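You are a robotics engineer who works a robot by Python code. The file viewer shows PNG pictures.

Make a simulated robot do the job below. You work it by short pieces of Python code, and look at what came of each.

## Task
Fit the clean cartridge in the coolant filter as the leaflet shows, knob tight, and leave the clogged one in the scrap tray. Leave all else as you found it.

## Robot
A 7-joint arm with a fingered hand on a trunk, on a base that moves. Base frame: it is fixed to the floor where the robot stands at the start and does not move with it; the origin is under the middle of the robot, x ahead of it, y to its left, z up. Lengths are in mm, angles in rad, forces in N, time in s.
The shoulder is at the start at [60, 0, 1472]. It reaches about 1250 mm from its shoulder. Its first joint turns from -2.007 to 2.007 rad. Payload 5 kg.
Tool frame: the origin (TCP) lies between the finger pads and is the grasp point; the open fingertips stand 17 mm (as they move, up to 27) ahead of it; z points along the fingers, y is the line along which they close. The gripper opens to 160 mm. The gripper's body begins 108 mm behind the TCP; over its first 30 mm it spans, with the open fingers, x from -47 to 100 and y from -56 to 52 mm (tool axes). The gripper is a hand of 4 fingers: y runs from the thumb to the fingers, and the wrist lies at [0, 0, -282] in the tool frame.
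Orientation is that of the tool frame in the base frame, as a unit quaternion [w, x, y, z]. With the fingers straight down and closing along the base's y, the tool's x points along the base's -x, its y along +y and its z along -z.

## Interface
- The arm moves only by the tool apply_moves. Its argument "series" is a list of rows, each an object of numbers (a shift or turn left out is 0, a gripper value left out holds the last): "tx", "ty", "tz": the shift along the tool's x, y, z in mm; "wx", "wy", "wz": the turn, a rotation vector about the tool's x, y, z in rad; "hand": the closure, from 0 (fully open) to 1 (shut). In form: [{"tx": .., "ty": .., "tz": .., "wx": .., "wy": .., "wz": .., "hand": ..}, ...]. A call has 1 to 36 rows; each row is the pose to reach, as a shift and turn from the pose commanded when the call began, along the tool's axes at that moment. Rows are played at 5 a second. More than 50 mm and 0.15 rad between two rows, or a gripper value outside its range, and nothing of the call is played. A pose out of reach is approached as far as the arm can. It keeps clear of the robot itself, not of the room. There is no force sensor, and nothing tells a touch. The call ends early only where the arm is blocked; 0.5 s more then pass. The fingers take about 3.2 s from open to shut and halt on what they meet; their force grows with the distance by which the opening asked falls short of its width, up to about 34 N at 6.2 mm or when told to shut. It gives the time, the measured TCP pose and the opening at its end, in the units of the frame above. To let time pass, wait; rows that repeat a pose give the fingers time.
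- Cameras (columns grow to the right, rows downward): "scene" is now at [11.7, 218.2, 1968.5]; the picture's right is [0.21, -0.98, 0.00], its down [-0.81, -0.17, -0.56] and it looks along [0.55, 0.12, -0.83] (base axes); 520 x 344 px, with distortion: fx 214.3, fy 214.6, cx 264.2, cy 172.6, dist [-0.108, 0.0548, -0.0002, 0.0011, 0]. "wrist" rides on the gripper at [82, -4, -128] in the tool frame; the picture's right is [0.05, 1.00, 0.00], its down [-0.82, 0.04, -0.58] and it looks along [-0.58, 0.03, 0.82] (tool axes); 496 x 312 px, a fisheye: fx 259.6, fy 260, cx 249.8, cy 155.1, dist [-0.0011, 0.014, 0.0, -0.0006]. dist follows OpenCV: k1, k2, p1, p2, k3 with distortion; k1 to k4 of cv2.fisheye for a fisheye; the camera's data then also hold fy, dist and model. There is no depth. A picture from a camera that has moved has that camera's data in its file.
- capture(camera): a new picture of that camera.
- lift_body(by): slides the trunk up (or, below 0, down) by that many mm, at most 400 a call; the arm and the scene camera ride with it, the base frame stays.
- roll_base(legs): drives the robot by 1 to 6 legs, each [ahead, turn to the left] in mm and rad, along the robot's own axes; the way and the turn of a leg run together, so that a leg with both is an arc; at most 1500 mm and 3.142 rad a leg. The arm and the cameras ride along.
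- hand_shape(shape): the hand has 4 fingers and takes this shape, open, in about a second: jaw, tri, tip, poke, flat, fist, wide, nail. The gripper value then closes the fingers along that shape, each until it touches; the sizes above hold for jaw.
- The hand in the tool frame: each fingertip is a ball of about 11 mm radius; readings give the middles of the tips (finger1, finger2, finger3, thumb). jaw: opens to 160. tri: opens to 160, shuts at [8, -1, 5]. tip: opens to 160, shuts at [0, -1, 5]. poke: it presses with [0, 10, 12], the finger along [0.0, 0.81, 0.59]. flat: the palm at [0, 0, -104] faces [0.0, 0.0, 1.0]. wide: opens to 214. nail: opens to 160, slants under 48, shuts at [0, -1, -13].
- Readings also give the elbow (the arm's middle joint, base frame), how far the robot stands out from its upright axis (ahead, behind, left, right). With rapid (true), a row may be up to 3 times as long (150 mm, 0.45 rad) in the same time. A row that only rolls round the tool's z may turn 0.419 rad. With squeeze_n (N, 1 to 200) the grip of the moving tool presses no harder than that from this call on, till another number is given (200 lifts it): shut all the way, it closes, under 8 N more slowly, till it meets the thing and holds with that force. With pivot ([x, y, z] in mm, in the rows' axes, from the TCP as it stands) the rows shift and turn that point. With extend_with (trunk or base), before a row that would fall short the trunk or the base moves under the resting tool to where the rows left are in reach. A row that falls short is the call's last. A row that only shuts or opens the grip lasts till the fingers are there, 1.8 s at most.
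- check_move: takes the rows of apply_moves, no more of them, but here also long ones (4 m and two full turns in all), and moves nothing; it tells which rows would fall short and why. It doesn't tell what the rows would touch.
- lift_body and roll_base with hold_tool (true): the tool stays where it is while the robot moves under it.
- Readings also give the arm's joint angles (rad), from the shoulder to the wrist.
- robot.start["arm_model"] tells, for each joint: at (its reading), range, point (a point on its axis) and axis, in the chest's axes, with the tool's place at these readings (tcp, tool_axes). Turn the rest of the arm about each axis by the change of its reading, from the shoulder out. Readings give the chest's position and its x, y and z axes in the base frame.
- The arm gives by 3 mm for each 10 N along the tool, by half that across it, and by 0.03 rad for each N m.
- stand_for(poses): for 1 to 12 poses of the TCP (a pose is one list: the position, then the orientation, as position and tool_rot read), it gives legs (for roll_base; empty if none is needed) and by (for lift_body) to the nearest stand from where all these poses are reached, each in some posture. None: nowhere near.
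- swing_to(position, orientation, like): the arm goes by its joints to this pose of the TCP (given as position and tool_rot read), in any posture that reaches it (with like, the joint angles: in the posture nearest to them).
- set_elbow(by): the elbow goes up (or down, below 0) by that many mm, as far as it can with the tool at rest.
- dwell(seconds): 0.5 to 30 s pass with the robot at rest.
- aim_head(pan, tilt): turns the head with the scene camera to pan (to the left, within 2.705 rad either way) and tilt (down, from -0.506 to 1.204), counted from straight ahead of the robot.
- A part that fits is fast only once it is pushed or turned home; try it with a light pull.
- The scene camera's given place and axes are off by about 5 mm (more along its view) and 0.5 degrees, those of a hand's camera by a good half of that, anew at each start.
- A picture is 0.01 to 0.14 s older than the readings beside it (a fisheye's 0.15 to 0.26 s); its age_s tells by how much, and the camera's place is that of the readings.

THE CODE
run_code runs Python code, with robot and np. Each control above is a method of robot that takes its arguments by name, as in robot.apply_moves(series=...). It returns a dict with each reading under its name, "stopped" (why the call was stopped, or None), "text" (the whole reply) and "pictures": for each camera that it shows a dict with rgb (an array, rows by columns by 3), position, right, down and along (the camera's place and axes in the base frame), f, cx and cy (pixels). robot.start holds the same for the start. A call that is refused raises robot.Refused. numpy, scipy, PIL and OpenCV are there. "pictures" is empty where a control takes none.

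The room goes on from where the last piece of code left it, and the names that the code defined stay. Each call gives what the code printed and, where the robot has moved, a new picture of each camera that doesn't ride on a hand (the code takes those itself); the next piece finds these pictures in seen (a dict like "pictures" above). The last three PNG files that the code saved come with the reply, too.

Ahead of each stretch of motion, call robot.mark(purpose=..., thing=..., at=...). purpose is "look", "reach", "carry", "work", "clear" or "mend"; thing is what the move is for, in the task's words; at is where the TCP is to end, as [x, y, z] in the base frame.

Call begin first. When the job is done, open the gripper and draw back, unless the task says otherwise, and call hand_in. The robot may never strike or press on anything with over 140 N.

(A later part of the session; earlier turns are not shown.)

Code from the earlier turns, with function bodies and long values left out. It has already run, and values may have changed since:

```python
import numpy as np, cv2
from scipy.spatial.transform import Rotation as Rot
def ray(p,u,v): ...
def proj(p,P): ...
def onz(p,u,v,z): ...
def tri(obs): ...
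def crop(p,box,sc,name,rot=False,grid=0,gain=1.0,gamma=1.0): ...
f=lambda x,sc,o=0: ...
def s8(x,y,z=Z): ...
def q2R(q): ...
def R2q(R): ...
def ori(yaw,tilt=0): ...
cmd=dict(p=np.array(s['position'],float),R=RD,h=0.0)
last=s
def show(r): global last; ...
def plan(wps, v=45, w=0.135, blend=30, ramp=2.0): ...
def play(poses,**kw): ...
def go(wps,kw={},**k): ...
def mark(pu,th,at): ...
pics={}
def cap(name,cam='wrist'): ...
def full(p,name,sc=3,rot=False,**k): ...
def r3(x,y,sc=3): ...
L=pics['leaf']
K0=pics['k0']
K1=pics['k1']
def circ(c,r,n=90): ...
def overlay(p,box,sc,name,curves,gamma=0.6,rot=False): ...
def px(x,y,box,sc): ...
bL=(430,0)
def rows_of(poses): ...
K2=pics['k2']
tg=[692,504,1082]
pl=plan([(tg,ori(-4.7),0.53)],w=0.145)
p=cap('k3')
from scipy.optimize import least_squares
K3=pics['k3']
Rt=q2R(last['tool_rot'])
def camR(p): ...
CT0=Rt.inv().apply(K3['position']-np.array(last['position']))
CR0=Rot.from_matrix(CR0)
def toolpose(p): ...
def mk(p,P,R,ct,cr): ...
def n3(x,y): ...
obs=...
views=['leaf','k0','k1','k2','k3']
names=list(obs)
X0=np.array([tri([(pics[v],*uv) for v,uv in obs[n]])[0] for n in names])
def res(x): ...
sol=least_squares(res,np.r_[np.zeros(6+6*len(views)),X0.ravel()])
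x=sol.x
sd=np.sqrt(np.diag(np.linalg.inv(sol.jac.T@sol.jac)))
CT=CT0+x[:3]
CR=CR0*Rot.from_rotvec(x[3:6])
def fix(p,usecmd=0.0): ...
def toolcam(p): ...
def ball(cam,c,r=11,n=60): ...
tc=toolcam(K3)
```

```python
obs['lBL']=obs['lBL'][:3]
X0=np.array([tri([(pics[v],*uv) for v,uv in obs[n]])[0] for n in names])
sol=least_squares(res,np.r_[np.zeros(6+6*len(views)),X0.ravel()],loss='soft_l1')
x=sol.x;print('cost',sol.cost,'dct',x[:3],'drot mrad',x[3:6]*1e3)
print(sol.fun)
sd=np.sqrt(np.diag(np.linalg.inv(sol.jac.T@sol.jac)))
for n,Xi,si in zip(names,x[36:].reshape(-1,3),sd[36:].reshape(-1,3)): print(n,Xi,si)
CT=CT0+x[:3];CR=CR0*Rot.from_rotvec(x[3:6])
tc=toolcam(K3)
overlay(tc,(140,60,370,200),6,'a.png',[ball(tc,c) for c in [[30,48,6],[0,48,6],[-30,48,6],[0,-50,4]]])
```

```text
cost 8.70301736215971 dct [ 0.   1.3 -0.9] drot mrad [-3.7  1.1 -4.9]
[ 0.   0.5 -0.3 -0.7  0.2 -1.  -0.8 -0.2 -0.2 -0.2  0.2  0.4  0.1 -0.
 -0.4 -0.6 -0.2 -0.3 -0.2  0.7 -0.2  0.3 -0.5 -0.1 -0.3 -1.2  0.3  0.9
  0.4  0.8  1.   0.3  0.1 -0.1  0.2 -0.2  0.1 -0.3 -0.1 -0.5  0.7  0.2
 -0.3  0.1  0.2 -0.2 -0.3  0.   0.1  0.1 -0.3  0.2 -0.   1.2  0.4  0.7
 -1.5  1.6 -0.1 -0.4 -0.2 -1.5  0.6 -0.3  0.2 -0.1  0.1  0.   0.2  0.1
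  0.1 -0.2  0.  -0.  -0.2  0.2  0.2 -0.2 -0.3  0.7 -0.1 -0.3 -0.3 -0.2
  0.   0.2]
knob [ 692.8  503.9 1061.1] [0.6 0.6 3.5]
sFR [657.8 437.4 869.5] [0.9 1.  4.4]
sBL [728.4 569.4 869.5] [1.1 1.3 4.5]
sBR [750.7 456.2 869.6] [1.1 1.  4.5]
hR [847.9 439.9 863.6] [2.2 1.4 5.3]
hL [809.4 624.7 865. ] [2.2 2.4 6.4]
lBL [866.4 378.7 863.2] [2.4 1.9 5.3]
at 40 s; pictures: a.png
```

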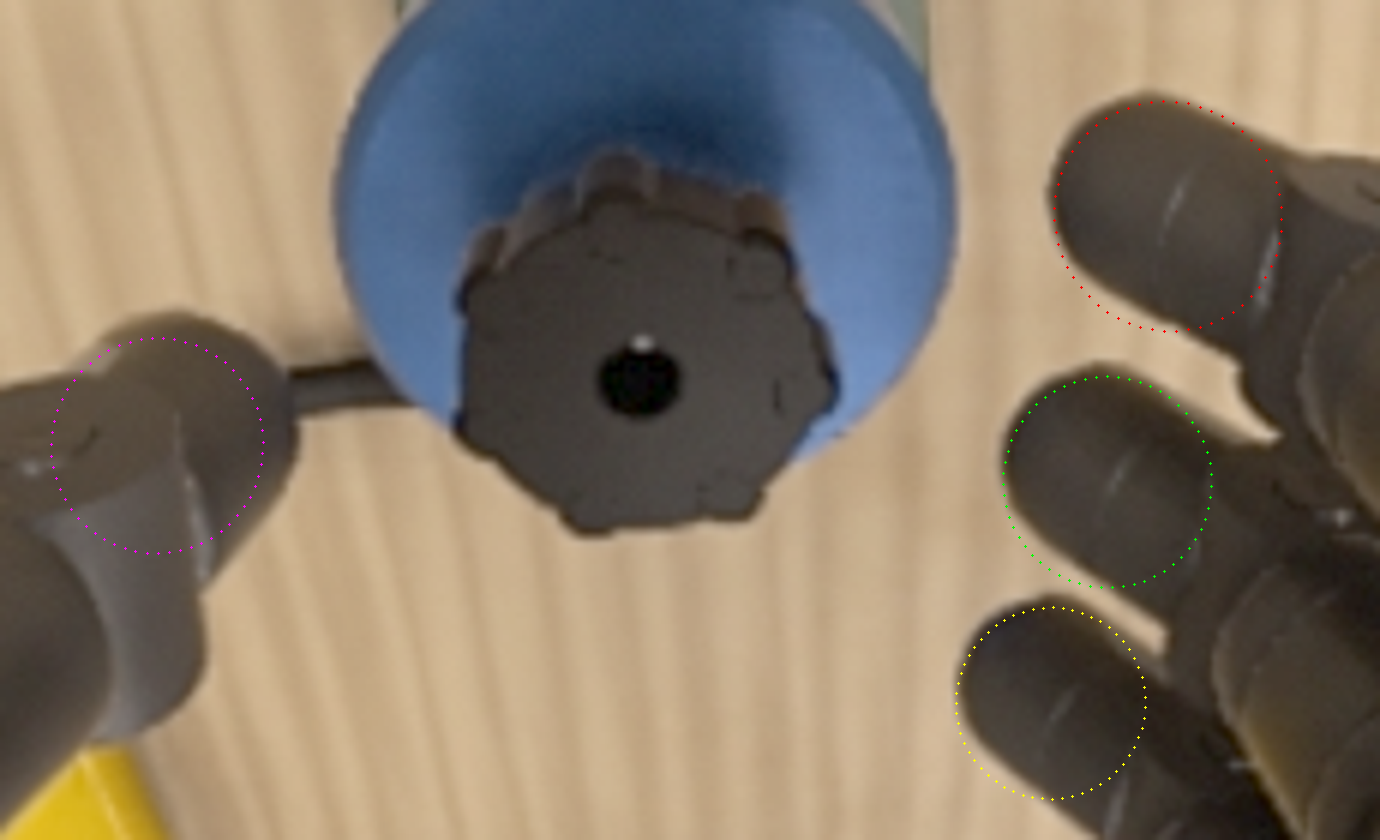

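```python
res0=res
tipobs=[([30,47.8,6],px(1163,208,(140,60),6)),([0,47.8,6],px(1109,472,(140,60),6)),([-30,47.8,6],px(1054,697,(140,60),6))]
def res(x):
    cam=mk(K3,np.zeros(3),Rot.identity(),CT0+x[:3],CR0*Rot.from_rotvec(x[3:6]))
    return np.r_[res0(x),np.concatenate([(proj(cam,c)[0]-uv)/1.0 for c,uv in tipobs])]
sol=least_squares(res,x,loss='soft_l1')
x=sol.x;print('cost',sol.cost,'dct',x[:3],'drot mrad',x[3:6]*1e3,sol.fun[-6:])
sd=np.sqrt(np.diag(np.linalg.inv(sol.jac.T@sol.jac)))
for n,Xi,si in zip(names,x[36:].reshape(-1,3),sd[36:].reshape(-1,3)): print(n,Xi,si)
CT=CT0+x[:3];CR=CR0*Rot.from_rotvec(x[3:6])
def bacam(i):
    v=views[i];P,R=toolpose(pics[v]);d=x[6+6*i:12+6*i];return mk(pics[v],P+d[:3],Rot.from_rotvec(d[3:])*R,CT,CR)
BA={v:bacam(i) for i,v in enumerate(views)}
cx,cy,zk=x[36:39]
cur=[circ((cx,cy,zk),19),circ((cx,cy,zk-14),19),circ((cx,cy,1024),41),circ((cx,cy,1030),38),circ((cx,cy,900),47),circ((cx,cy,zk),21)]
overlay(BA['k3'],(185,10,315,160),8,'a.png',cur,gamma=0.5);overlay(BA['leaf'],(430,0,496,140),8,'b.png',cur,gamma=0.5)
```

```text
cost 9.28888683758552 dct [-0.7  1.3 -1.5] drot mrad [-2.5  0.2 -3. ] [ 0.5 -0.1 -0.4  0.3 -0.5 -0.2]
knob [ 692.8  503.8 1062.6] [0.5 0.6 1.4]
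sFR [657.7 437.6 870.8] [0.9 0.9 3.2]
sBL [728.5 569.3 870.8] [1.1 1.3 3.2]
sBR [750.5 456.2 870.9] [1.  1.  3.2]
hR [847.6 439.8 864.7] [2.1 1.4 4.4]
hL [809.5 624.3 866.4] [2.2 2.3 5.5]
lBL [866.  378.6 864.2] [2.3 1.9 4.4]
at 40 s; pictures: a.png, b.png
```

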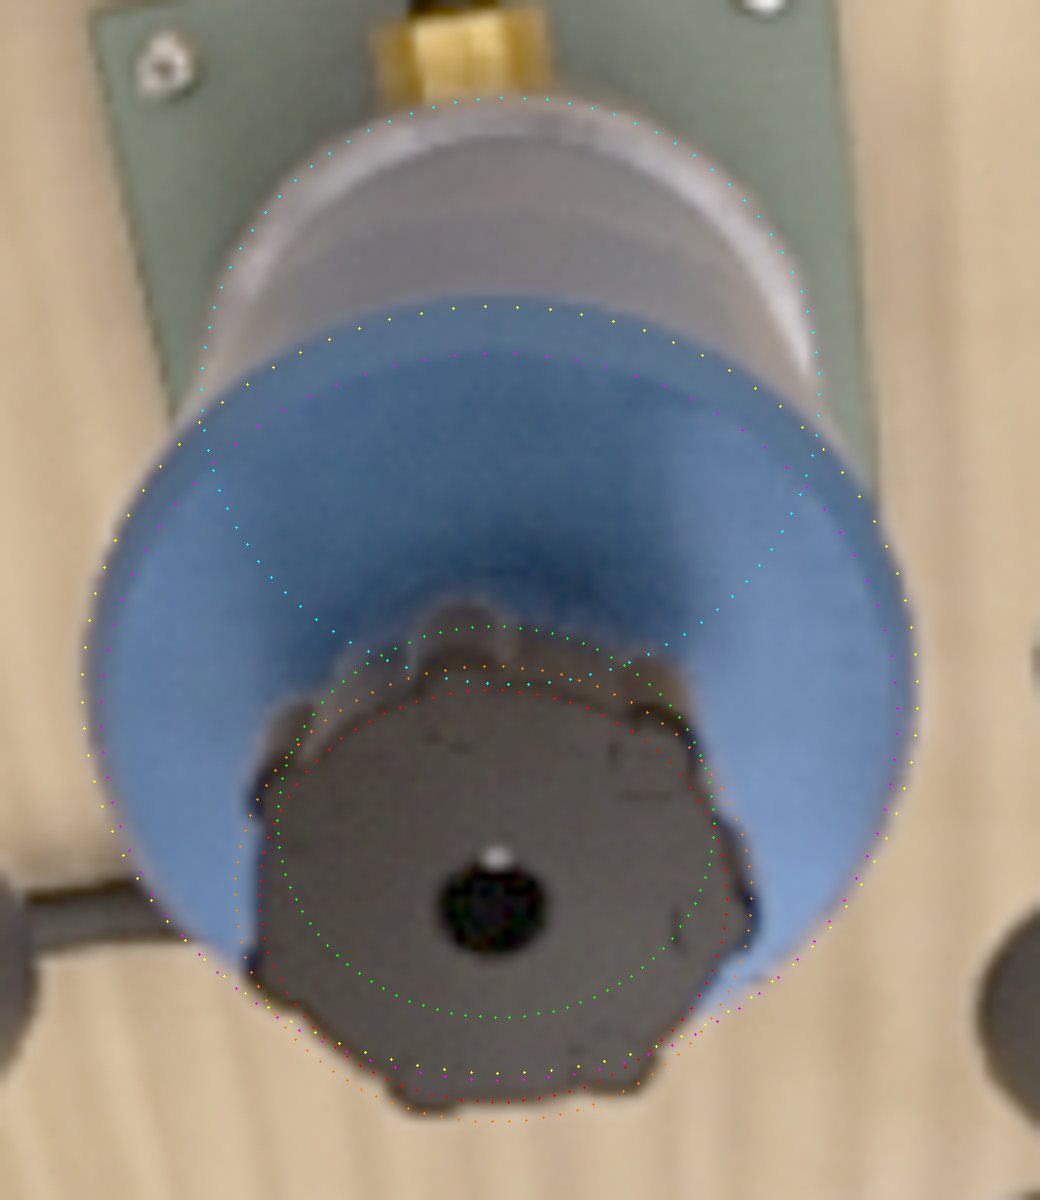

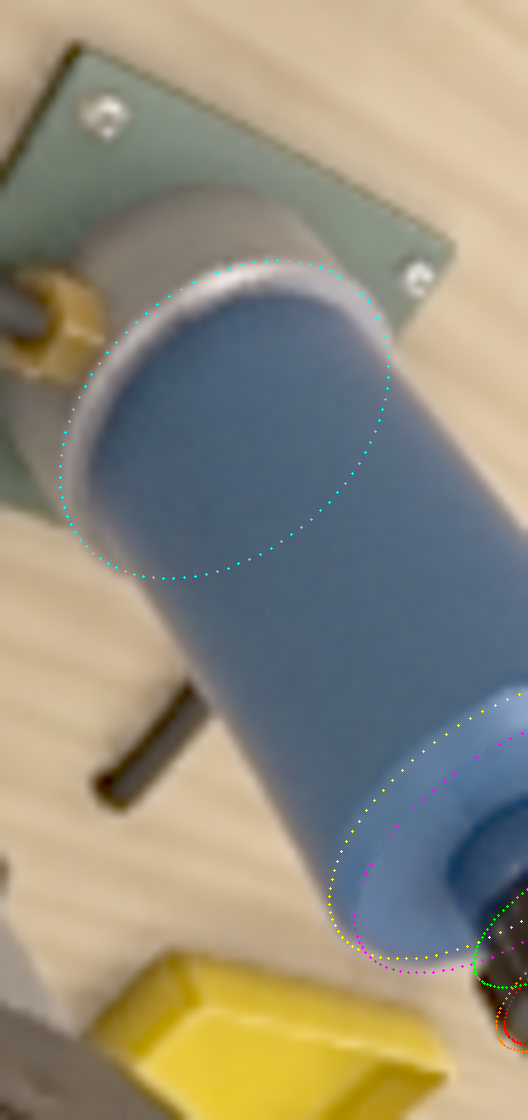

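```python
AX=np.array([692.7,503.8])
def at(z,xy=None): return np.r_[AX if xy is None else xy,z]
def H(wd): return 1-wd/160
def grip(h,**kw): return play([(cmd['p'],cmd['R'],h)],**kw)
yaw=-4.92
mark('reach','knob',at(1059))
pl=plan([(at(1059),ori(yaw),H(56))],v=15)
play(pl+[(pl[-1][0],pl[-1][1],H(29))])
p=cap('g0'); crop(p,(150,60,350,220),6,'a.png',gamma=0.6)
print(last['text'])
```

```text
t 42.1 stop None pos [697.8, 503.7, 1059.8] err [ 5.1 -0.1  0.8] rot err [-0.001, 0.002, -0.001] w 30.7
   tips [[30.5, 12.3, 1.7], [-0.3, 31.3, 5.3], [-30.0, 12.1, 1.7], [-0.4, -24.8, 1.8]] q [-0.452, 1.072, -0.833, 2.145, 1.443, 0.714, 2.295]
t: 42.1
position: [697.8, 503.7, 1059.8]
tool_rot: [-0.001, -0.63, 0.777, 0.0]
width: 30.7
shape: jaw
fingertips: [[30.5, 12.3, 1.7], [-0.3, 31.3, 5.3], [-30.0, 12.1, 1.7], [-0.4, -24.8, 1.8]]
joint angles: [-0.452, 1.072, -0.833, 2.145, 1.443, 0.714, 2.295]
elbow: [512.0, 749.7, 1684.7]
joints allow a turn about the tool's z of: [0.698, -6.283]
trunk travel left (down, up): [-828.0, 162.0]
robot x, y, heading: [127.0, 410.8, 0.382]
stands out: [640.0, 310.0, 350.0, 350.0]
chest position: [127.4, 411.4, 1472.1]
chest axes: [[0.9274, 0.374, -0.0007], [-0.374, 0.9274, 0.0003], [0.0008, 0.0, 1.0]]
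head pan, tilt: [0.208, 0.976]
at 42 s; pictures: scene, a.png
```

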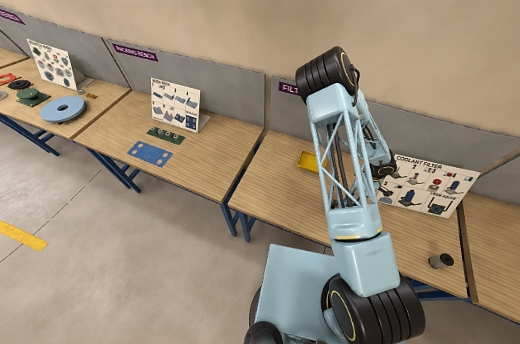

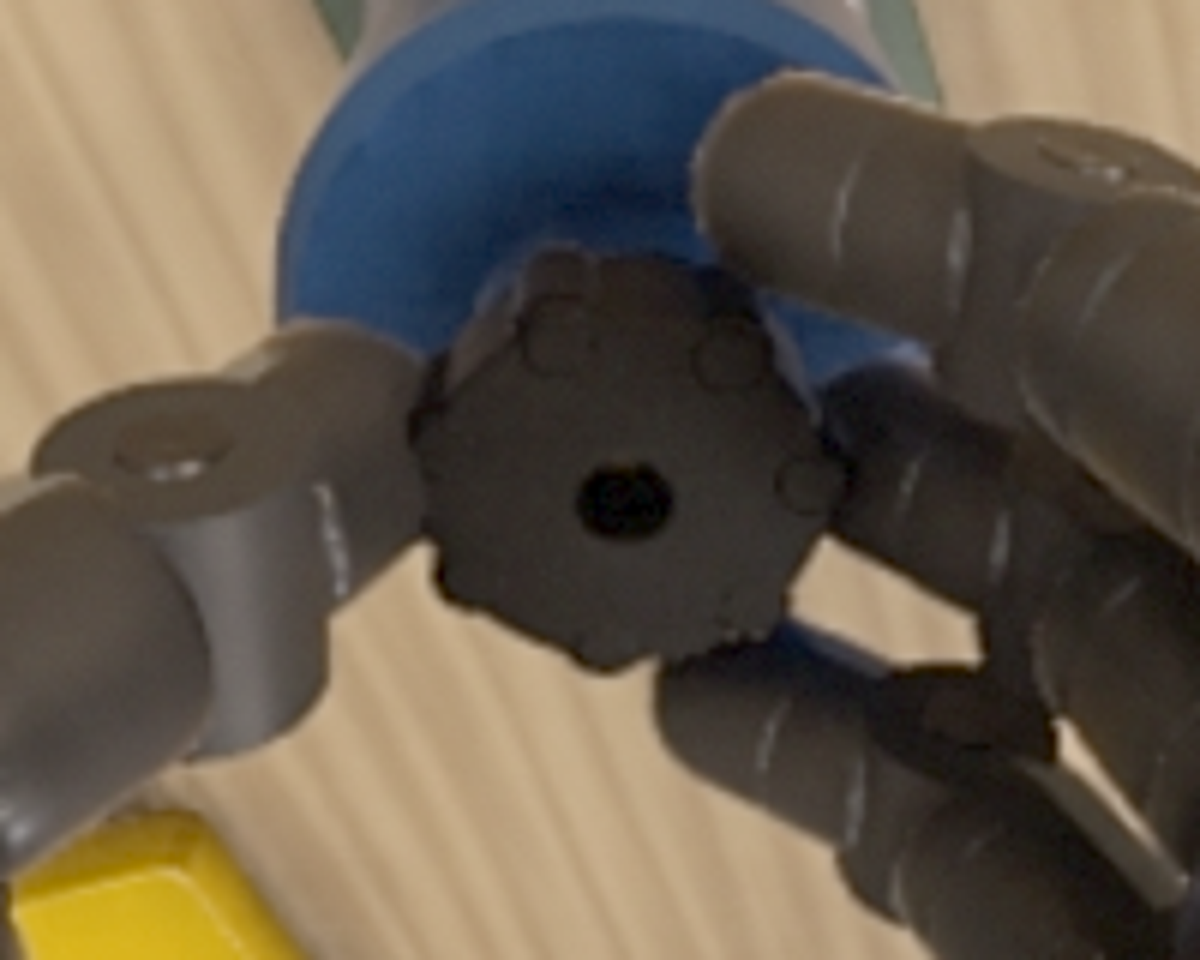

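```python
G0=pics['g0'];tc=toolcam(G0)
def ontool(u,v,z):
    o,d=ray(tc,u,v);return o+d*(z-o[2])/d[2]
for z in(-5,-3,-1): print(ontool(*px(625,502,(150,60),6),z))
print(onz(fix(G0),*px(625,502,(150,60),6),1062.5))
k=ontool(*px(625,502,(150,60),6),-3)
overlay(tc,(150,60,350,220),6,'a.png',[ball(tc,c,r) for c,r in zip(last['fingertips'],(11,11,11,13))]+[circ(k,19.5),circ(k,21.3),circ(k+[0,0,15],19.5)],gamma=0.5)
```

```text
[ 0.9  3.5 -5. ]
[-0.4  3.6 -3. ]
[-1.7  3.7 -1. ]
[ 694.2  506.  1062.5]
at 42 s; pictures: a.png
```

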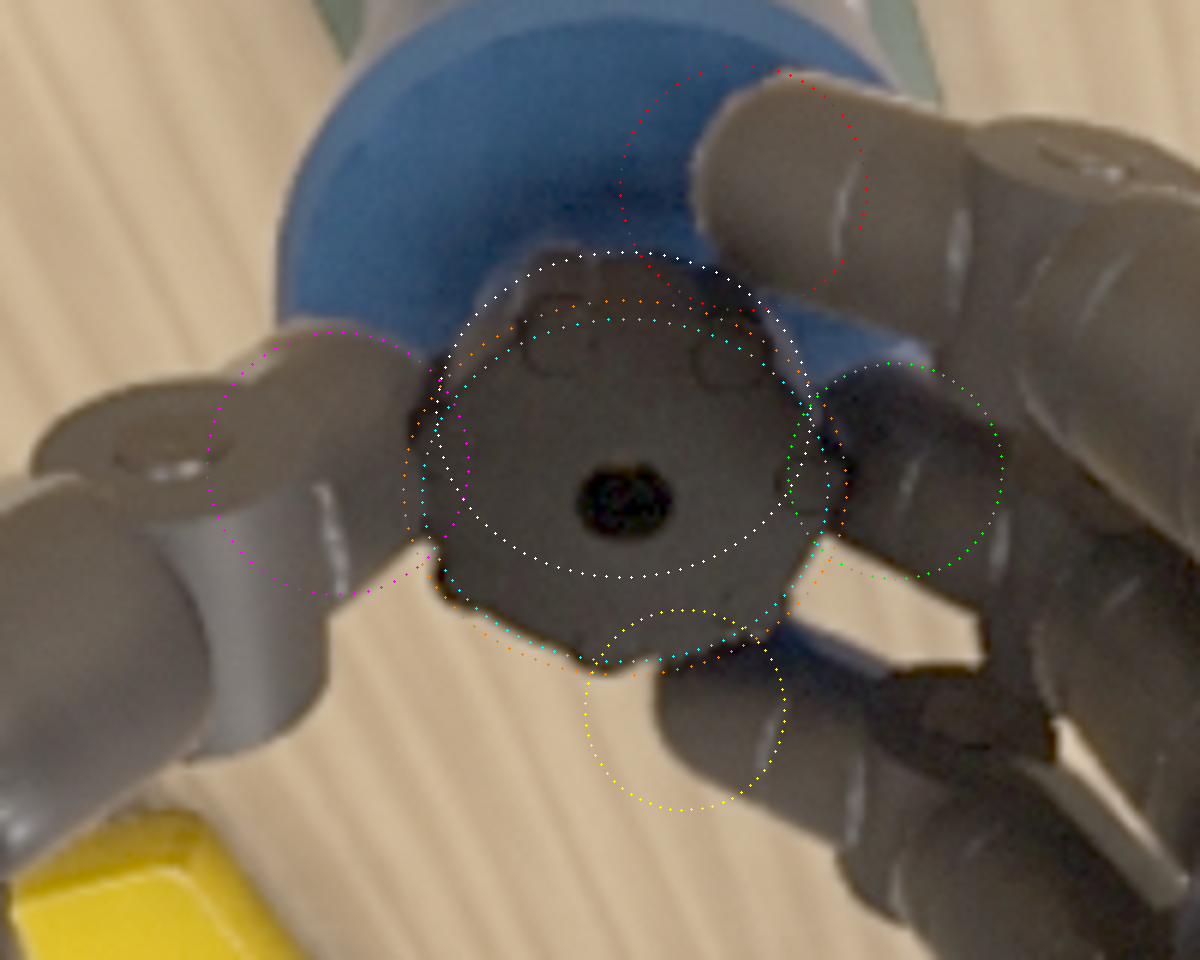

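```python
r=robot.dwell(seconds=0.5);show(r)
G1=cap('g1')
overlay(tc,(150,60,350,220),6,'a.png',[ball(tc,c,r_) for c,r_ in zip(last['fingertips'],(11,11,11,13))]+[circ(k,19.5),circ(k,21.3),circ(k+[0,0,15],19.5)],gamma=0.5)
tc=toolcam(G1)
overlay(tc,(150,60,350,220),6,'a.png',[ball(tc,c,r_) for c,r_ in zip(last['fingertips'],(11,11,11,13))]+[circ(k,19.5),circ(k,21.3),circ(k+[0,0,15],19.5)],gamma=0.5)
```

```text
t 42.6 stop None pos [695.0, 503.2, 1060.5] err [ 2.3 -0.6  1.5] rot err [-0.001, 0.002, -0.001] w 29.2
   tips [[30.4, 19.1, 3.8], [-0.1, 30.9, 6.4], [-29.7, 18.8, 3.6], [-0.3, -26.3, 4.3]] q [-0.454, 1.068, -0.834, 2.149, 1.445, 0.712, 2.293]
at 43 s; pictures: scene, a.png
```

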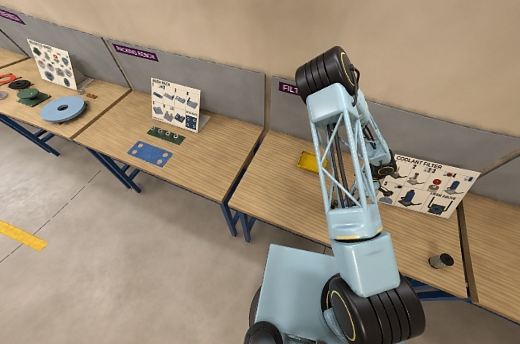

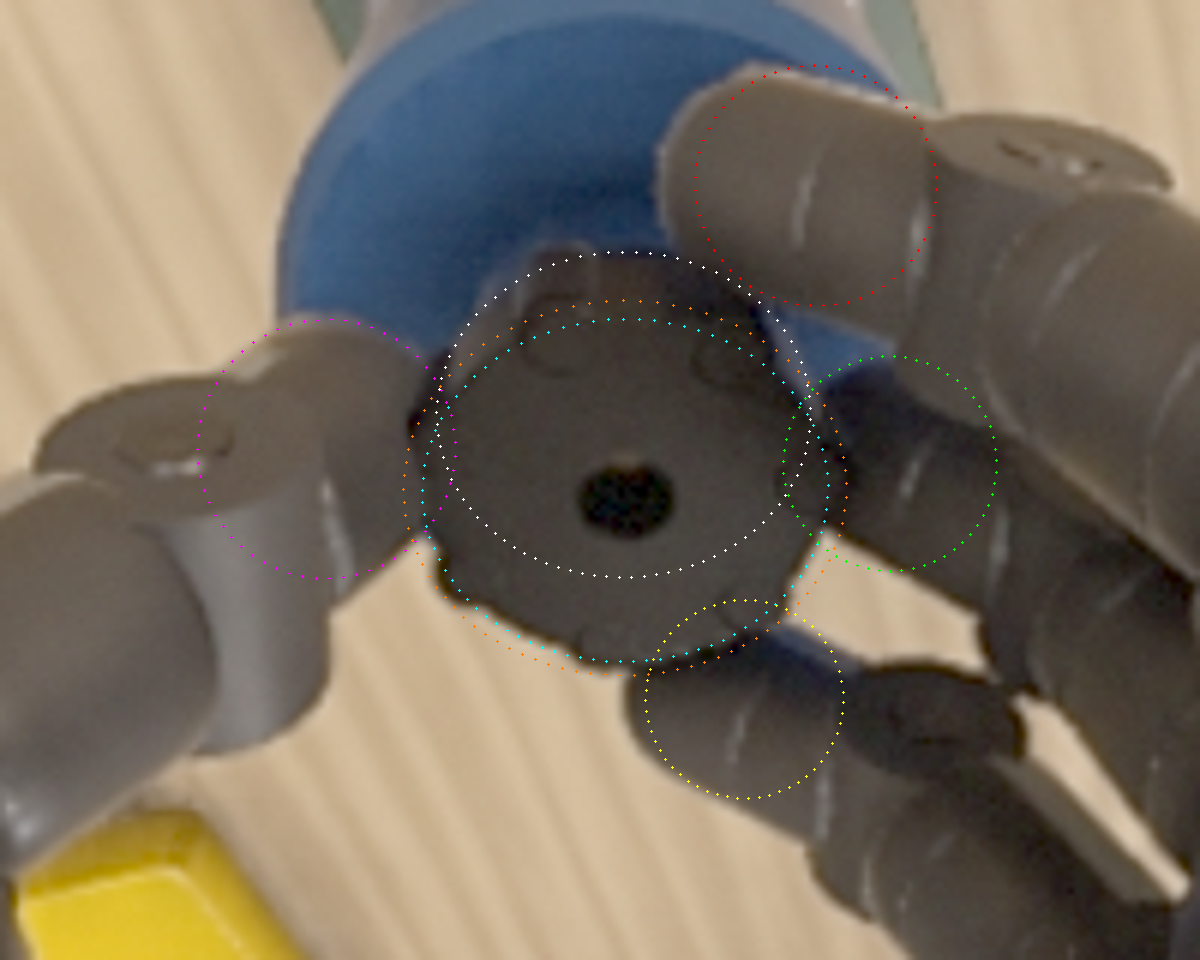

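```python
def helix(y0,y1,z0,z1,off=(0,0),h=None,w=0.3,ramp=2.5,ax=None):
    ax=AX if ax is None else ax
    N=int(np.ceil(abs(y1-y0)/w+ramp)); k=np.arange(N)+0.5; sp=np.minimum(1,np.minimum(k,N-k)/ramp); ss=np.cumsum(sp)/sp.sum()
    out=[]
    for a in ss:
        R=ori(y0+(y1-y0)*a); out.append((np.r_[ax,z0+(z1-z0)*a]-R.apply([off[0],off[1],0]),R,cmd['h'] if h is None else h))
    return out
mark('work','knob',at(1060))
pl=helix(-4.92,-1.8,1059.3,1060.3,off=(0,3.2))
r=play(pl,rapid=True); yaw=-1.8
p=cap('g2'); crop(p,(150,60,350,220),6,'a.png',gamma=0.5)
print([l for l in r['text'].split('\n') if 'allow' in l])
```

```text
t 45.7 stop None pos [690.7, 504.1, 1060.5] err [ 1.1 -0.4  0.2] rot err [-0.003, -0.005, 0.007] w 28.8
   tips [[30.2, 20.6, 6.2], [-0.8, 31.3, 6.6], [-30.0, 21.5, 5.2], [-0.3, -26.3, 4.3]] q [-0.204, 0.89, -0.518, 2.166, 1.218, 0.415, -0.719]
["joints allow a turn about the tool's z of: [3.84, -4.538]"]
at 46 s; pictures: scene, a.png
```

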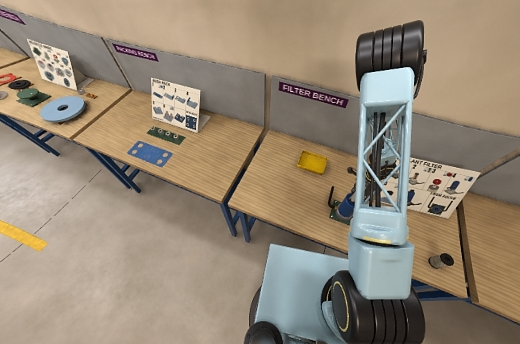

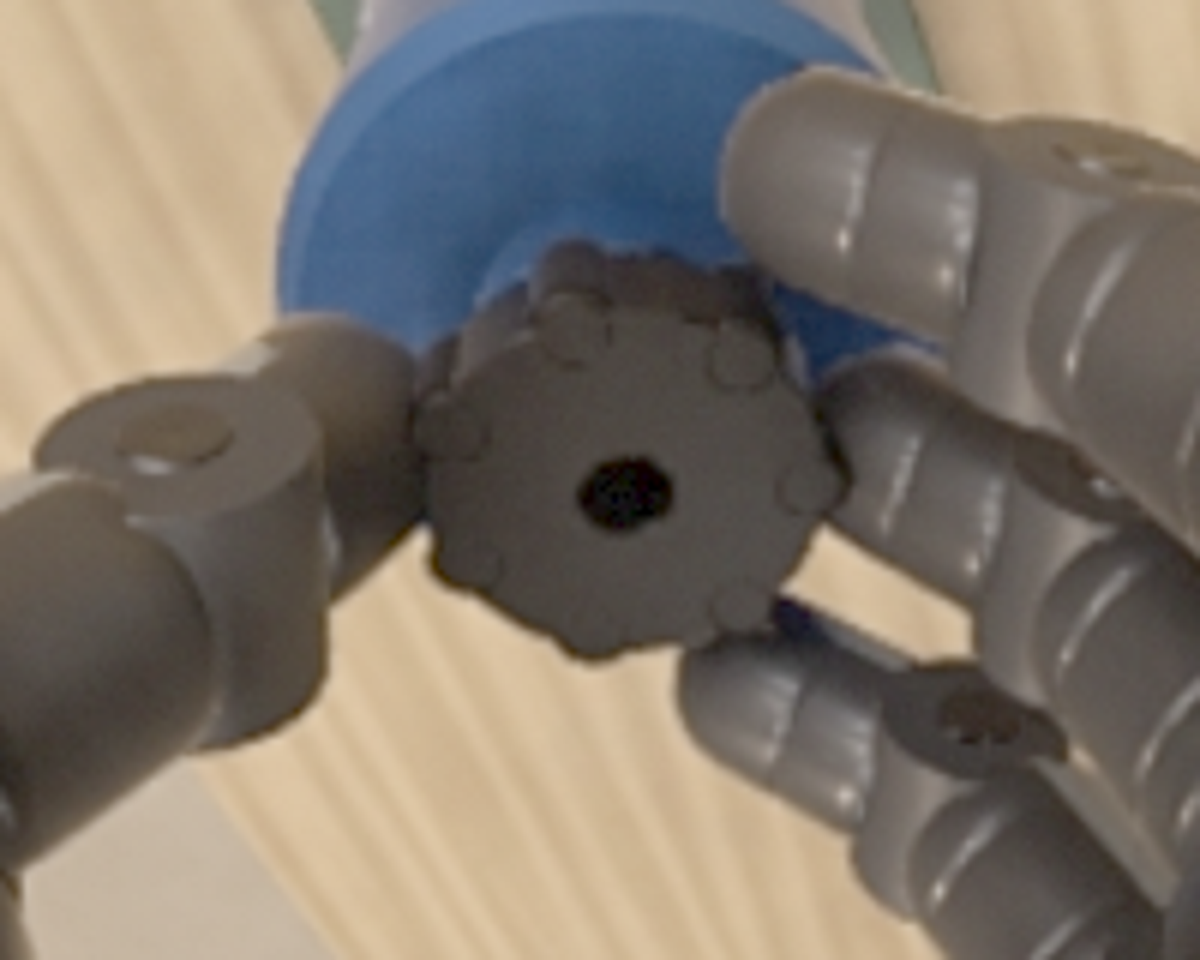

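```python
pl=helix(-1.8,2.3,1060.3,1062.0,off=(0,3.2))
r=play(pl,rapid=True); yaw=2.3
p=cap('g3'); crop(p,(150,20,350,220),6,'a.png',gamma=0.5)
print([l for l in r['text'].split('\n') if 'allow' in l])
```

```text
t 49.6 stop None pos [696.3, 505.8, 1060.6] err [ 1.2 -0.1 -1.4] rot err [-0.003, -0.007, 0.001] w 31.4
   tips [[29.9, 23.4, 5.8], [0.2, 29.3, 7.0], [-29.7, 23.9, 6.0], [0.9, -28.2, 4.0]] q [0.443, 0.817, 0.227, 2.154, -0.759, 0.244, -3.03]
["joints allow a turn about the tool's z of: [6.283, -0.349]"]
at 50 s; pictures: scene, a.png
```

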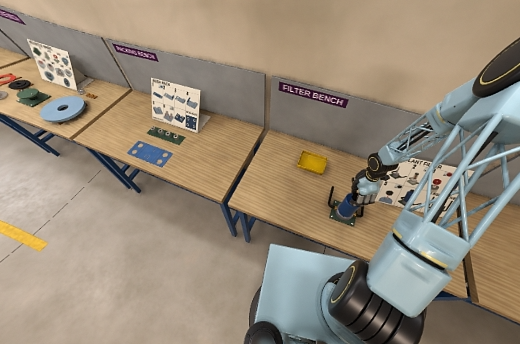

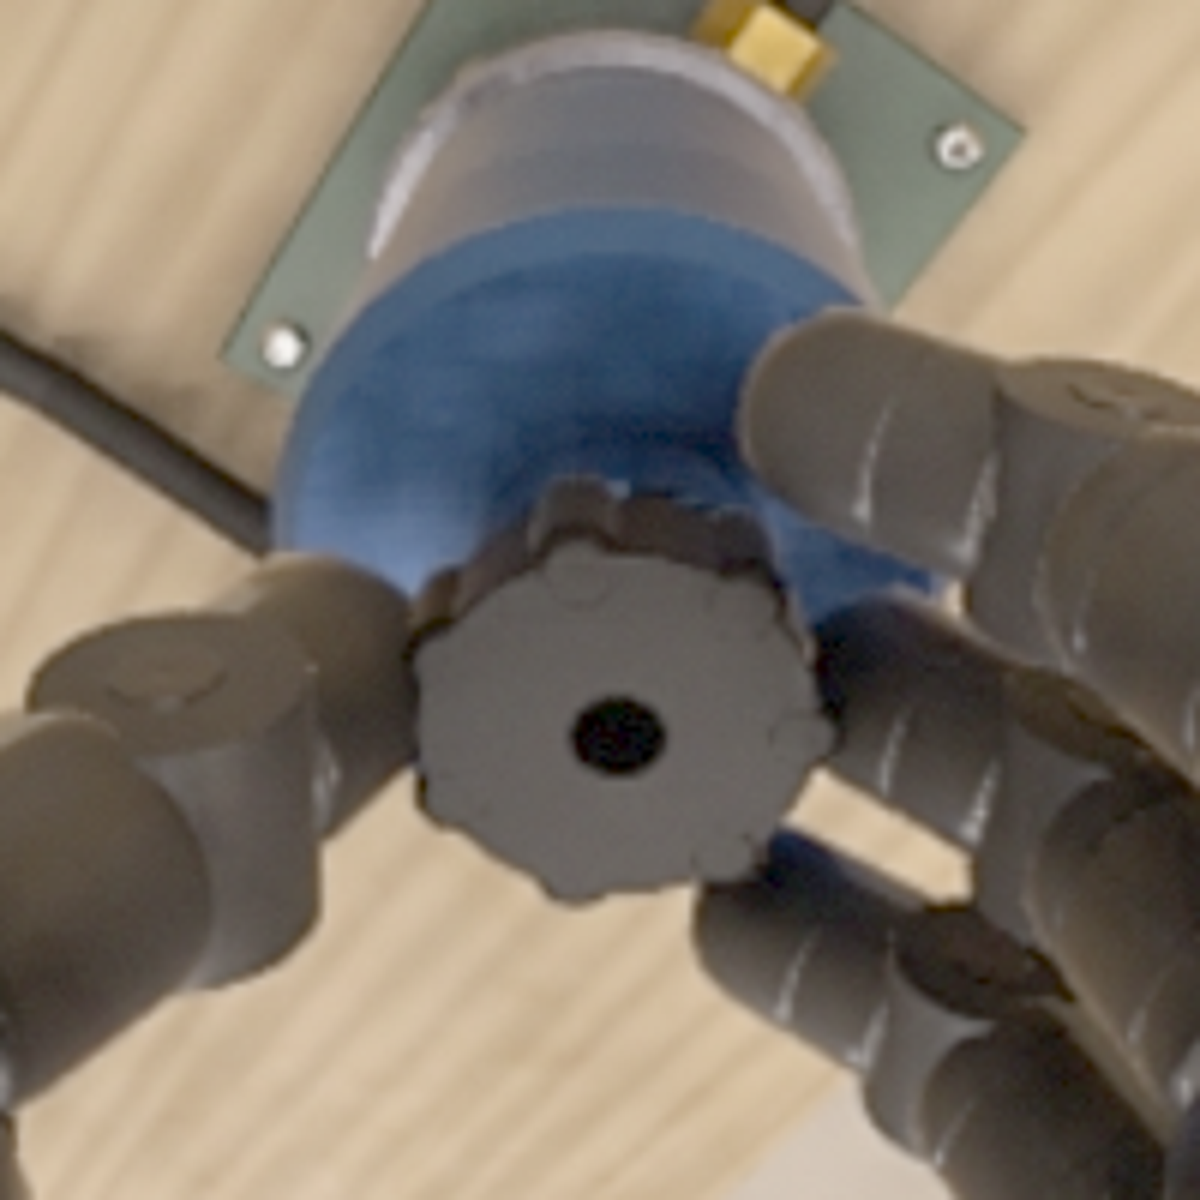

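```python
mark('work','knob',cmd['p']+[0,0,3.5])
r=play([(cmd['p']+[0,0,1.5],cmd['R'],cmd['h']),(cmd['p']+[0,0,3.5],cmd['R'],cmd['h'])])
p=cap('g4'); crop(p,(150,20,350,220),6,'a.png',gamma=0.5)
```

```text
t 50.5 stop None pos [695.2, 505.2, 1063.7] err [ 0.1 -0.7 -1.8] rot err [-0.001, -0.006, -0.003] w 29.3
   tips [[29.8, 23.0, 5.3], [0.2, 29.3, 7.0], [-30.3, 23.2, 6.0], [0.9, -28.2, 4.0]] q [0.49, 0.822, 0.281, 2.154, -0.862, 0.272, -2.939]
at 51 s; pictures: scene, a.png
```

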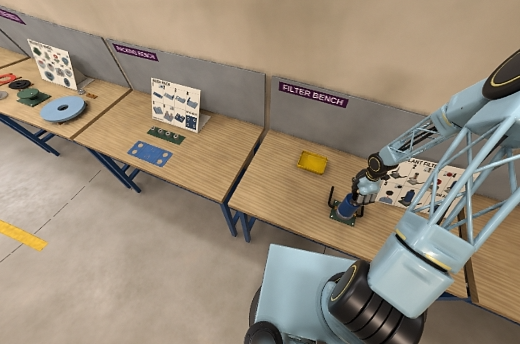

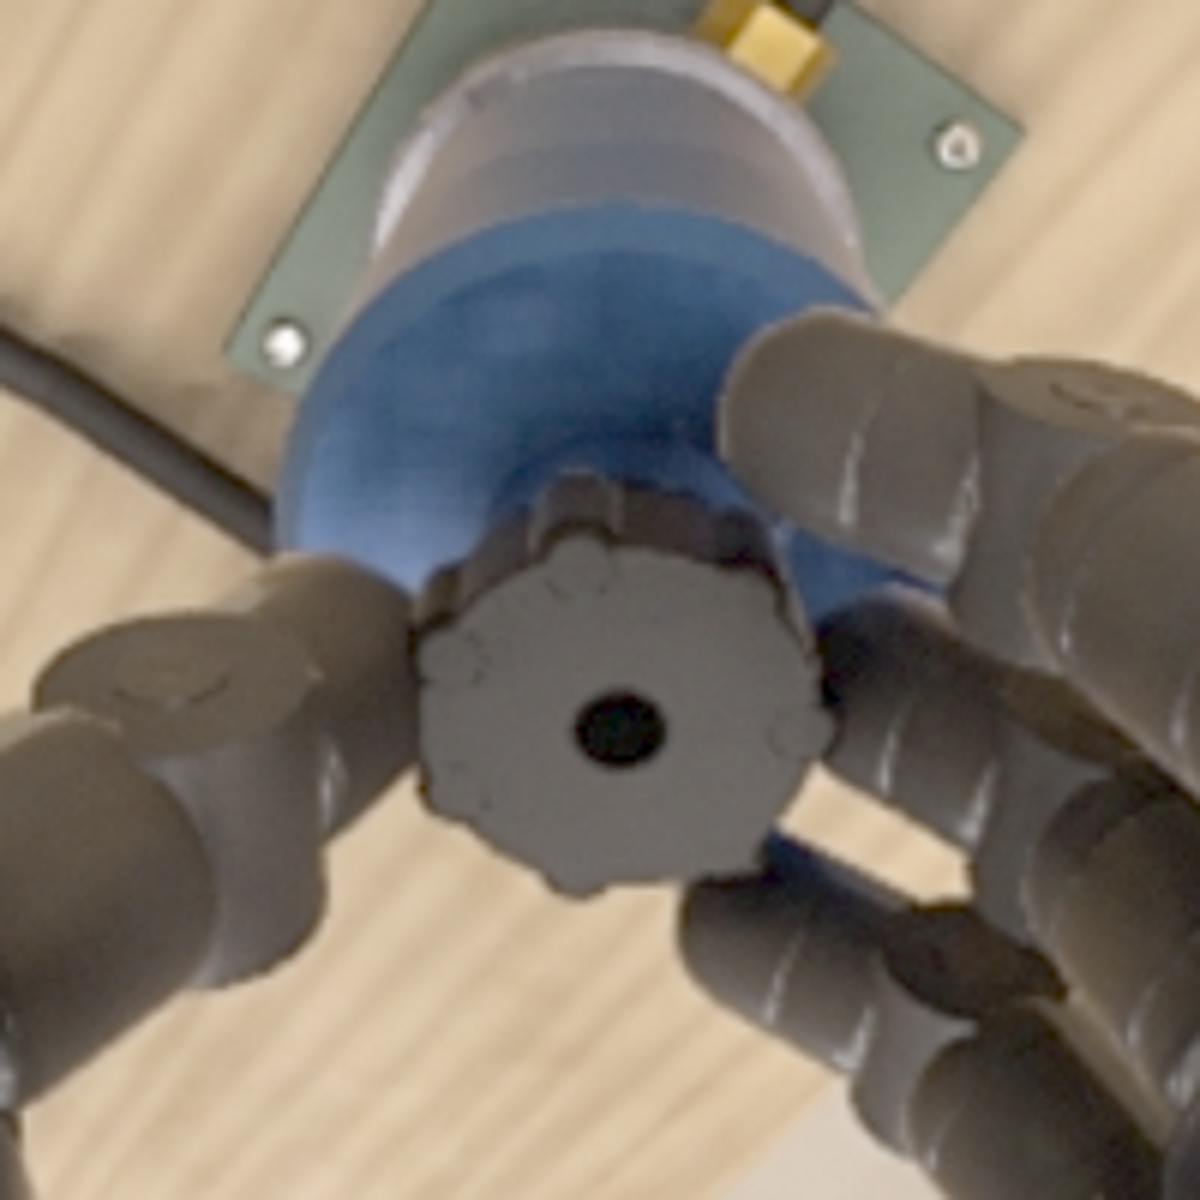

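```python
mark('work','knob',at(1061))
R=ori(2.3); P=at(1061)-R.apply([0,1.5,0])
pl=[(P,R,cmd['h']),(P,R,H(60))]
hx=helix(2.3,-4.92,1061,1060.5,h=H(60),w=0.4,ramp=2)
pl+=hx+[(hx[-1][0],hx[-1][1],H(29))]
r=play(pl,rapid=True); yaw=-4.92
p=cap('g5'); crop(p,(150,20,350,220),6,'a.png',gamma=0.5)
```

```text
Traceback (most recent call last):
  File "code22", line 7, in <module>
    r=play(pl,rapid=True); yaw=-4.92
  File "code4", line 46, in play
    ch=poses[i:i+36]; r=robot.apply_moves(series=rows_of(ch),**kw)
                        ~~~~~~~~~~~~~~~~~^^^^^^^^^^^^^^^^^^^^^^^^^
Refused: 7.125 is not a number from -6.98132 to 6.98132
at 51 s; pictures: none, as the robot has not moved
```

```python
pl=[(P,R,cmd['h']),(P,R,H(60))]
hx=helix(2.3,-4.6,1061,1060.5,h=H(60),w=0.4,ramp=2)
pl+=hx+[(hx[-1][0],hx[-1][1],H(29))]
r=play(pl,rapid=True); yaw=-4.6
p=cap('g5'); crop(p,(150,20,350,220),6,'a.png',gamma=0.5)
```

```text
t 57.6 stop None pos [696.6, 506.0, 1059.3] err [ 3.9  2.2 -1.2] rot err [0.001, 0.001, 0.004] w 30.7
   tips [[29.2, 12.3, 0.9], [-0.1, 30.5, 6.2], [-29.8, 13.4, 1.3], [0.5, -24.6, 2.5]] q [-0.372, 0.997, -0.73, 2.147, 1.372, 0.611, 2.002]
at 58 s; pictures: scene, a.png
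```

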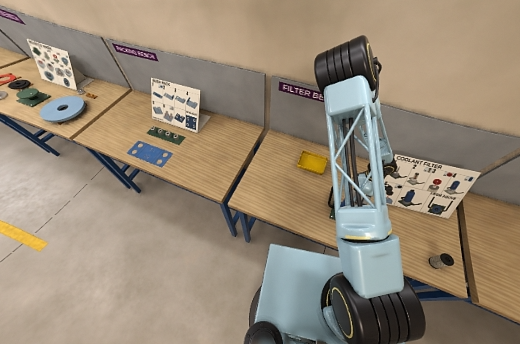

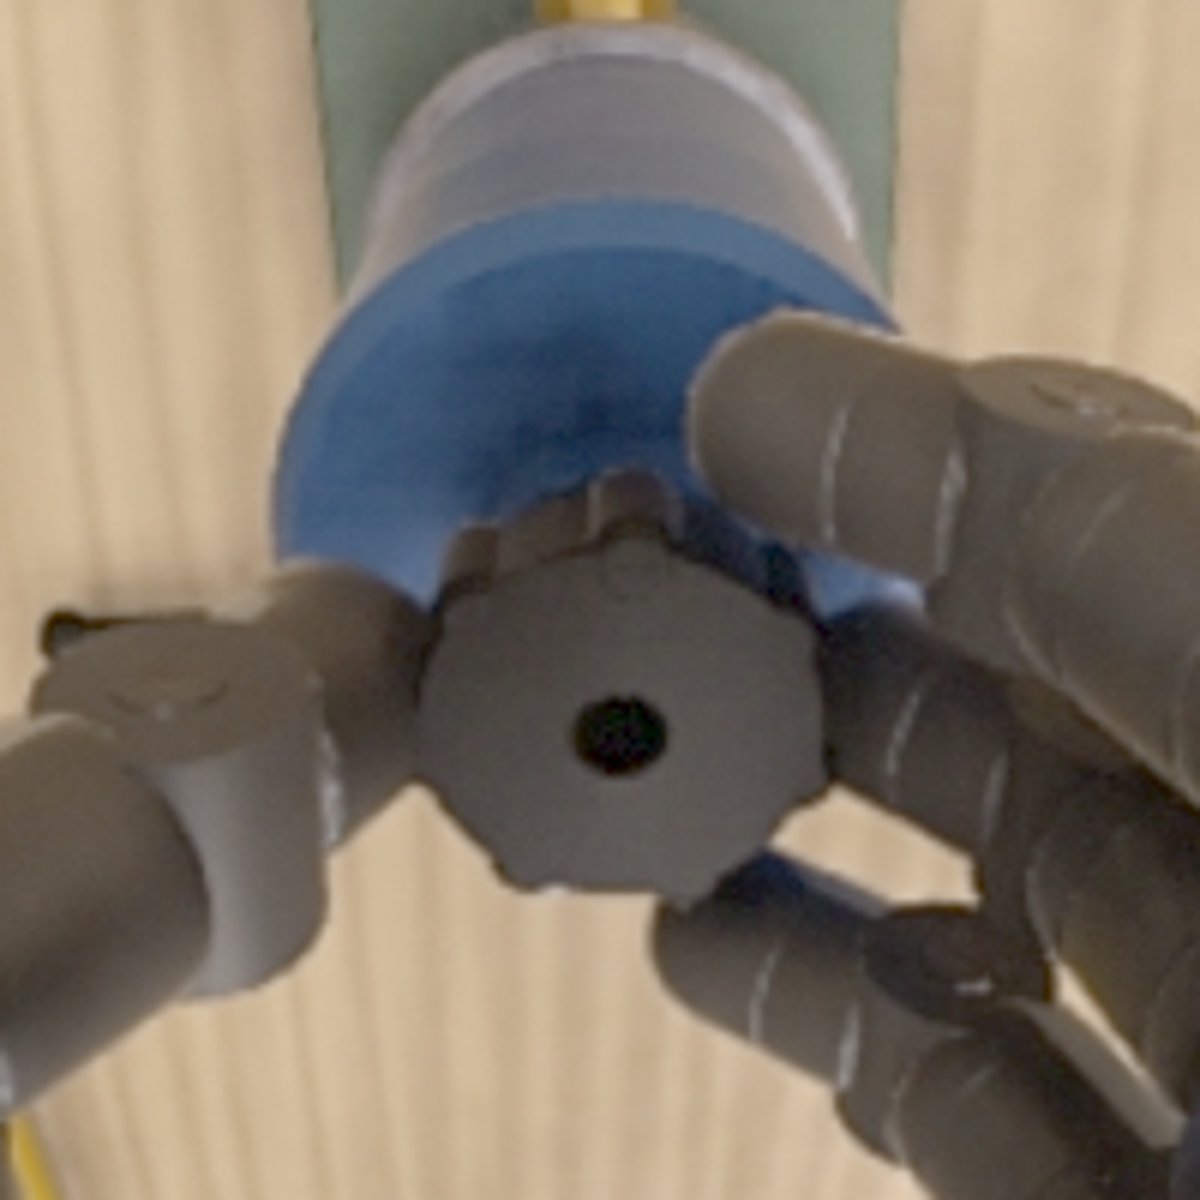

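```python
mark('work','knob',at(1064))
pl=helix(-4.6,2.3,1060.5,1064.0,off=(0,2.8),w=0.32)
r=play(pl,rapid=True); yaw=2.3
p=cap('g6'); crop(p,(150,20,350,220),6,'a.png',gamma=0.5)
```

```text
t 63.1 stop None pos [695.3, 505.0, 1064.9] err [ 0.5 -0.7  0.9] rot err [-0.003, -0.001, 0.001] w 30.1
   tips [[30.4, 23.3, 6.6], [-0.7, 29.7, 6.9], [-30.2, 23.5, 5.6], [-0.6, -28.0, 3.4]] q [0.586, 0.848, 0.394, 2.152, -1.033, 0.347, -2.8]
at 63 s; pictures: scene, a.png
```

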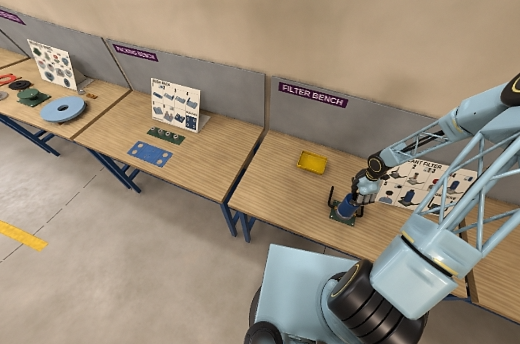

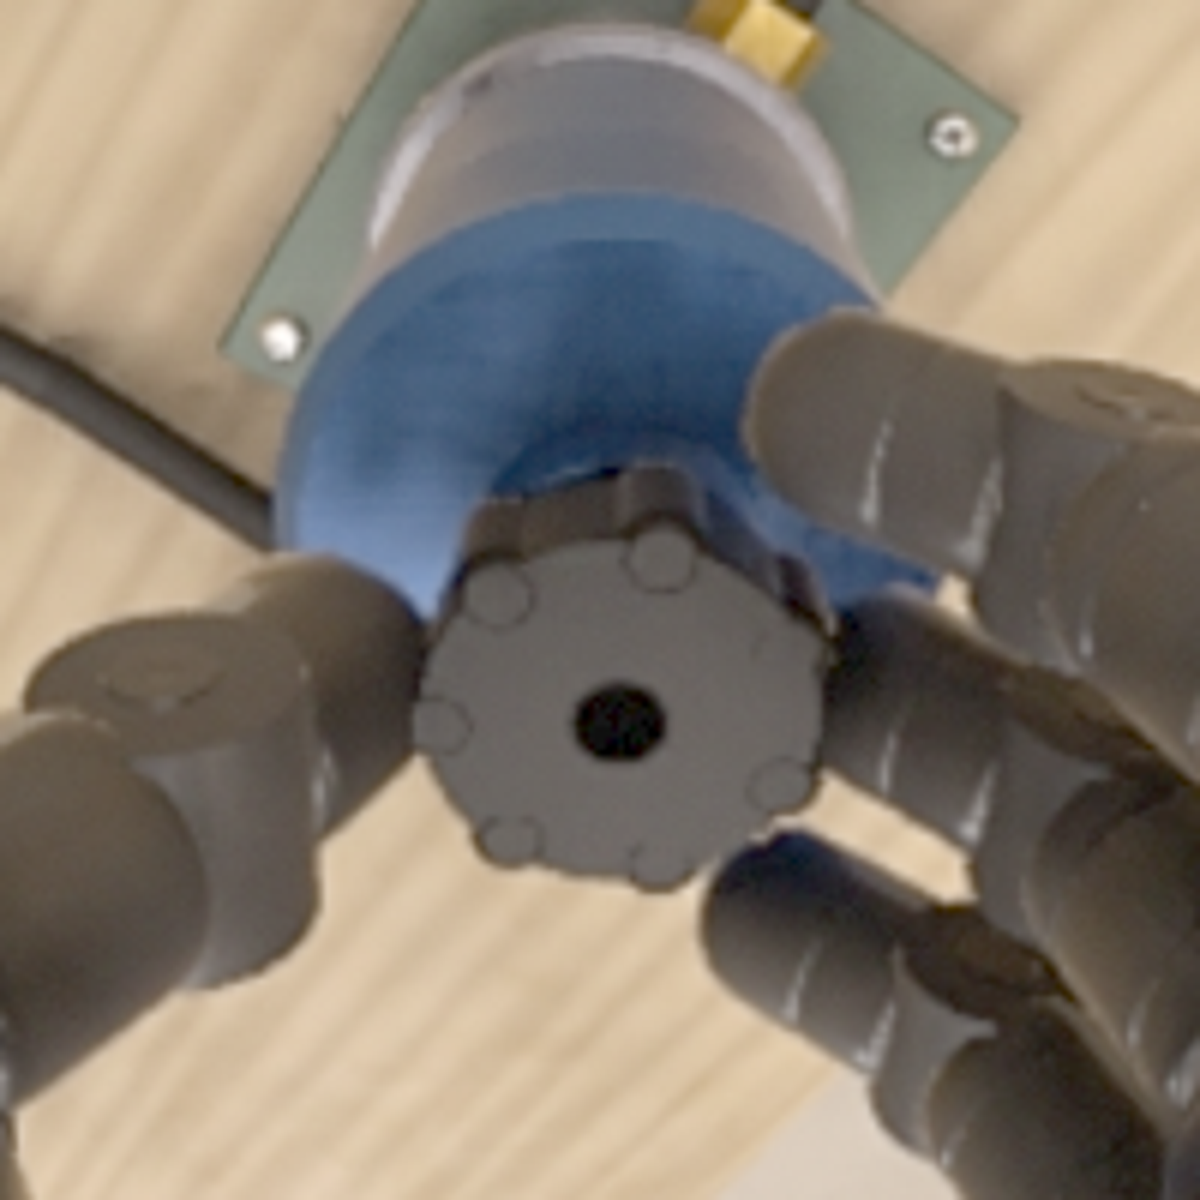

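```python
def hole(p,u,v,r=12):
    g=p['rgb'].astype(float).mean(2); u=int(round(u));v=int(round(v))
    w=g[v-r:v+r+1,u-r:u+r+1]; hi=np.percentile(w,70); lo=np.percentile(w,5)
    m=np.clip((hi-w)/(hi-lo)*2-0.5,0,1); yy,xx=np.mgrid[-r:r+1,-r:r+1]; m*=(xx**2+yy**2<r*r)
    return u+(m*xx).sum()/m.sum(), v+(m*yy).sum()/m.sum()
def rewind(y0,y1,z,hclose,hopen=H(60)):
    R=ori(y0); P=at(z)-R.apply([0,1.5,0])
    hx=helix(y0,y1,z,z,h=hopen,w=0.4,ramp=2)
    return play([(P,R,cmd['h']),(P,R,hopen)]+hx+[(hx[-1][0],hx[-1][1],hclose)],rapid=True)
mark('work','knob',at(1062))
r=rewind(2.3,-4.6,1062,H(29))
p=cap('g7')
pl=helix(-4.6,2.3,1062,1066.0,off=(0,2.5),w=0.32)
r=play(pl,rapid=True); yaw=2.3
p=cap('g8'); crop(p,(150,20,350,220),6,'a.png',gamma=0.5)
for n in ['g0','g1','g2','g3','g4','g5','g6','g7','g8']: print(n,np.round(hole(pics[n],253,142),2).tolist(),pics[n]['cmd']['p'][2],toolpose(pics[n])[0][2].round(1))
```

```text
t 70.3 stop None pos [696.2, 503.9, 1063.0] err [3.5 0.1 1. ] rot err [0.001, 0.001, 0.001] w 29.0
   tips [[29.4, 14.0, 2.8], [-0.7, 29.7, 6.9], [-29.5, 13.7, 2.5], [0.3, -26.2, 3.8]] q [-0.347, 0.972, -0.698, 2.15, 1.34, 0.579, 2.019]
t 75.8 stop None pos [695.7, 504.7, 1066.3] err [ 1.1 -0.8  0.3] rot err [-0.004, 0.002, -0.003] w 29.9
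   tips [[30.0, 22.7, 6.0], [-0.3, 28.4, 6.7], [-30.8, 22.4, 6.3], [-0.2, -29.0, 4.9]] q [0.606, 0.848, 0.417, 2.154, -1.051, 0.361, -2.786]
g0 [253.63, 143.3] 1059.0 1060.9
g1 [253.95, 143.11] 1059.0 1062.0
g2 [253.74, 141.95] 1060.3 1061.7
g3 [252.5, 142.32] 1062.0 1062.9
g4 [252.83, 141.2] 1065.5 1064.9
g5 [252.65, 142.09] 1060.5 1060.0
g6 [252.77, 140.0] 1064.0 1065.6
g7 [252.61, 142.42] 1062.0 1063.7
g8 [251.09, 140.49] 1066.0 1066.9
at 76 s; pictures: scene, a.png
```

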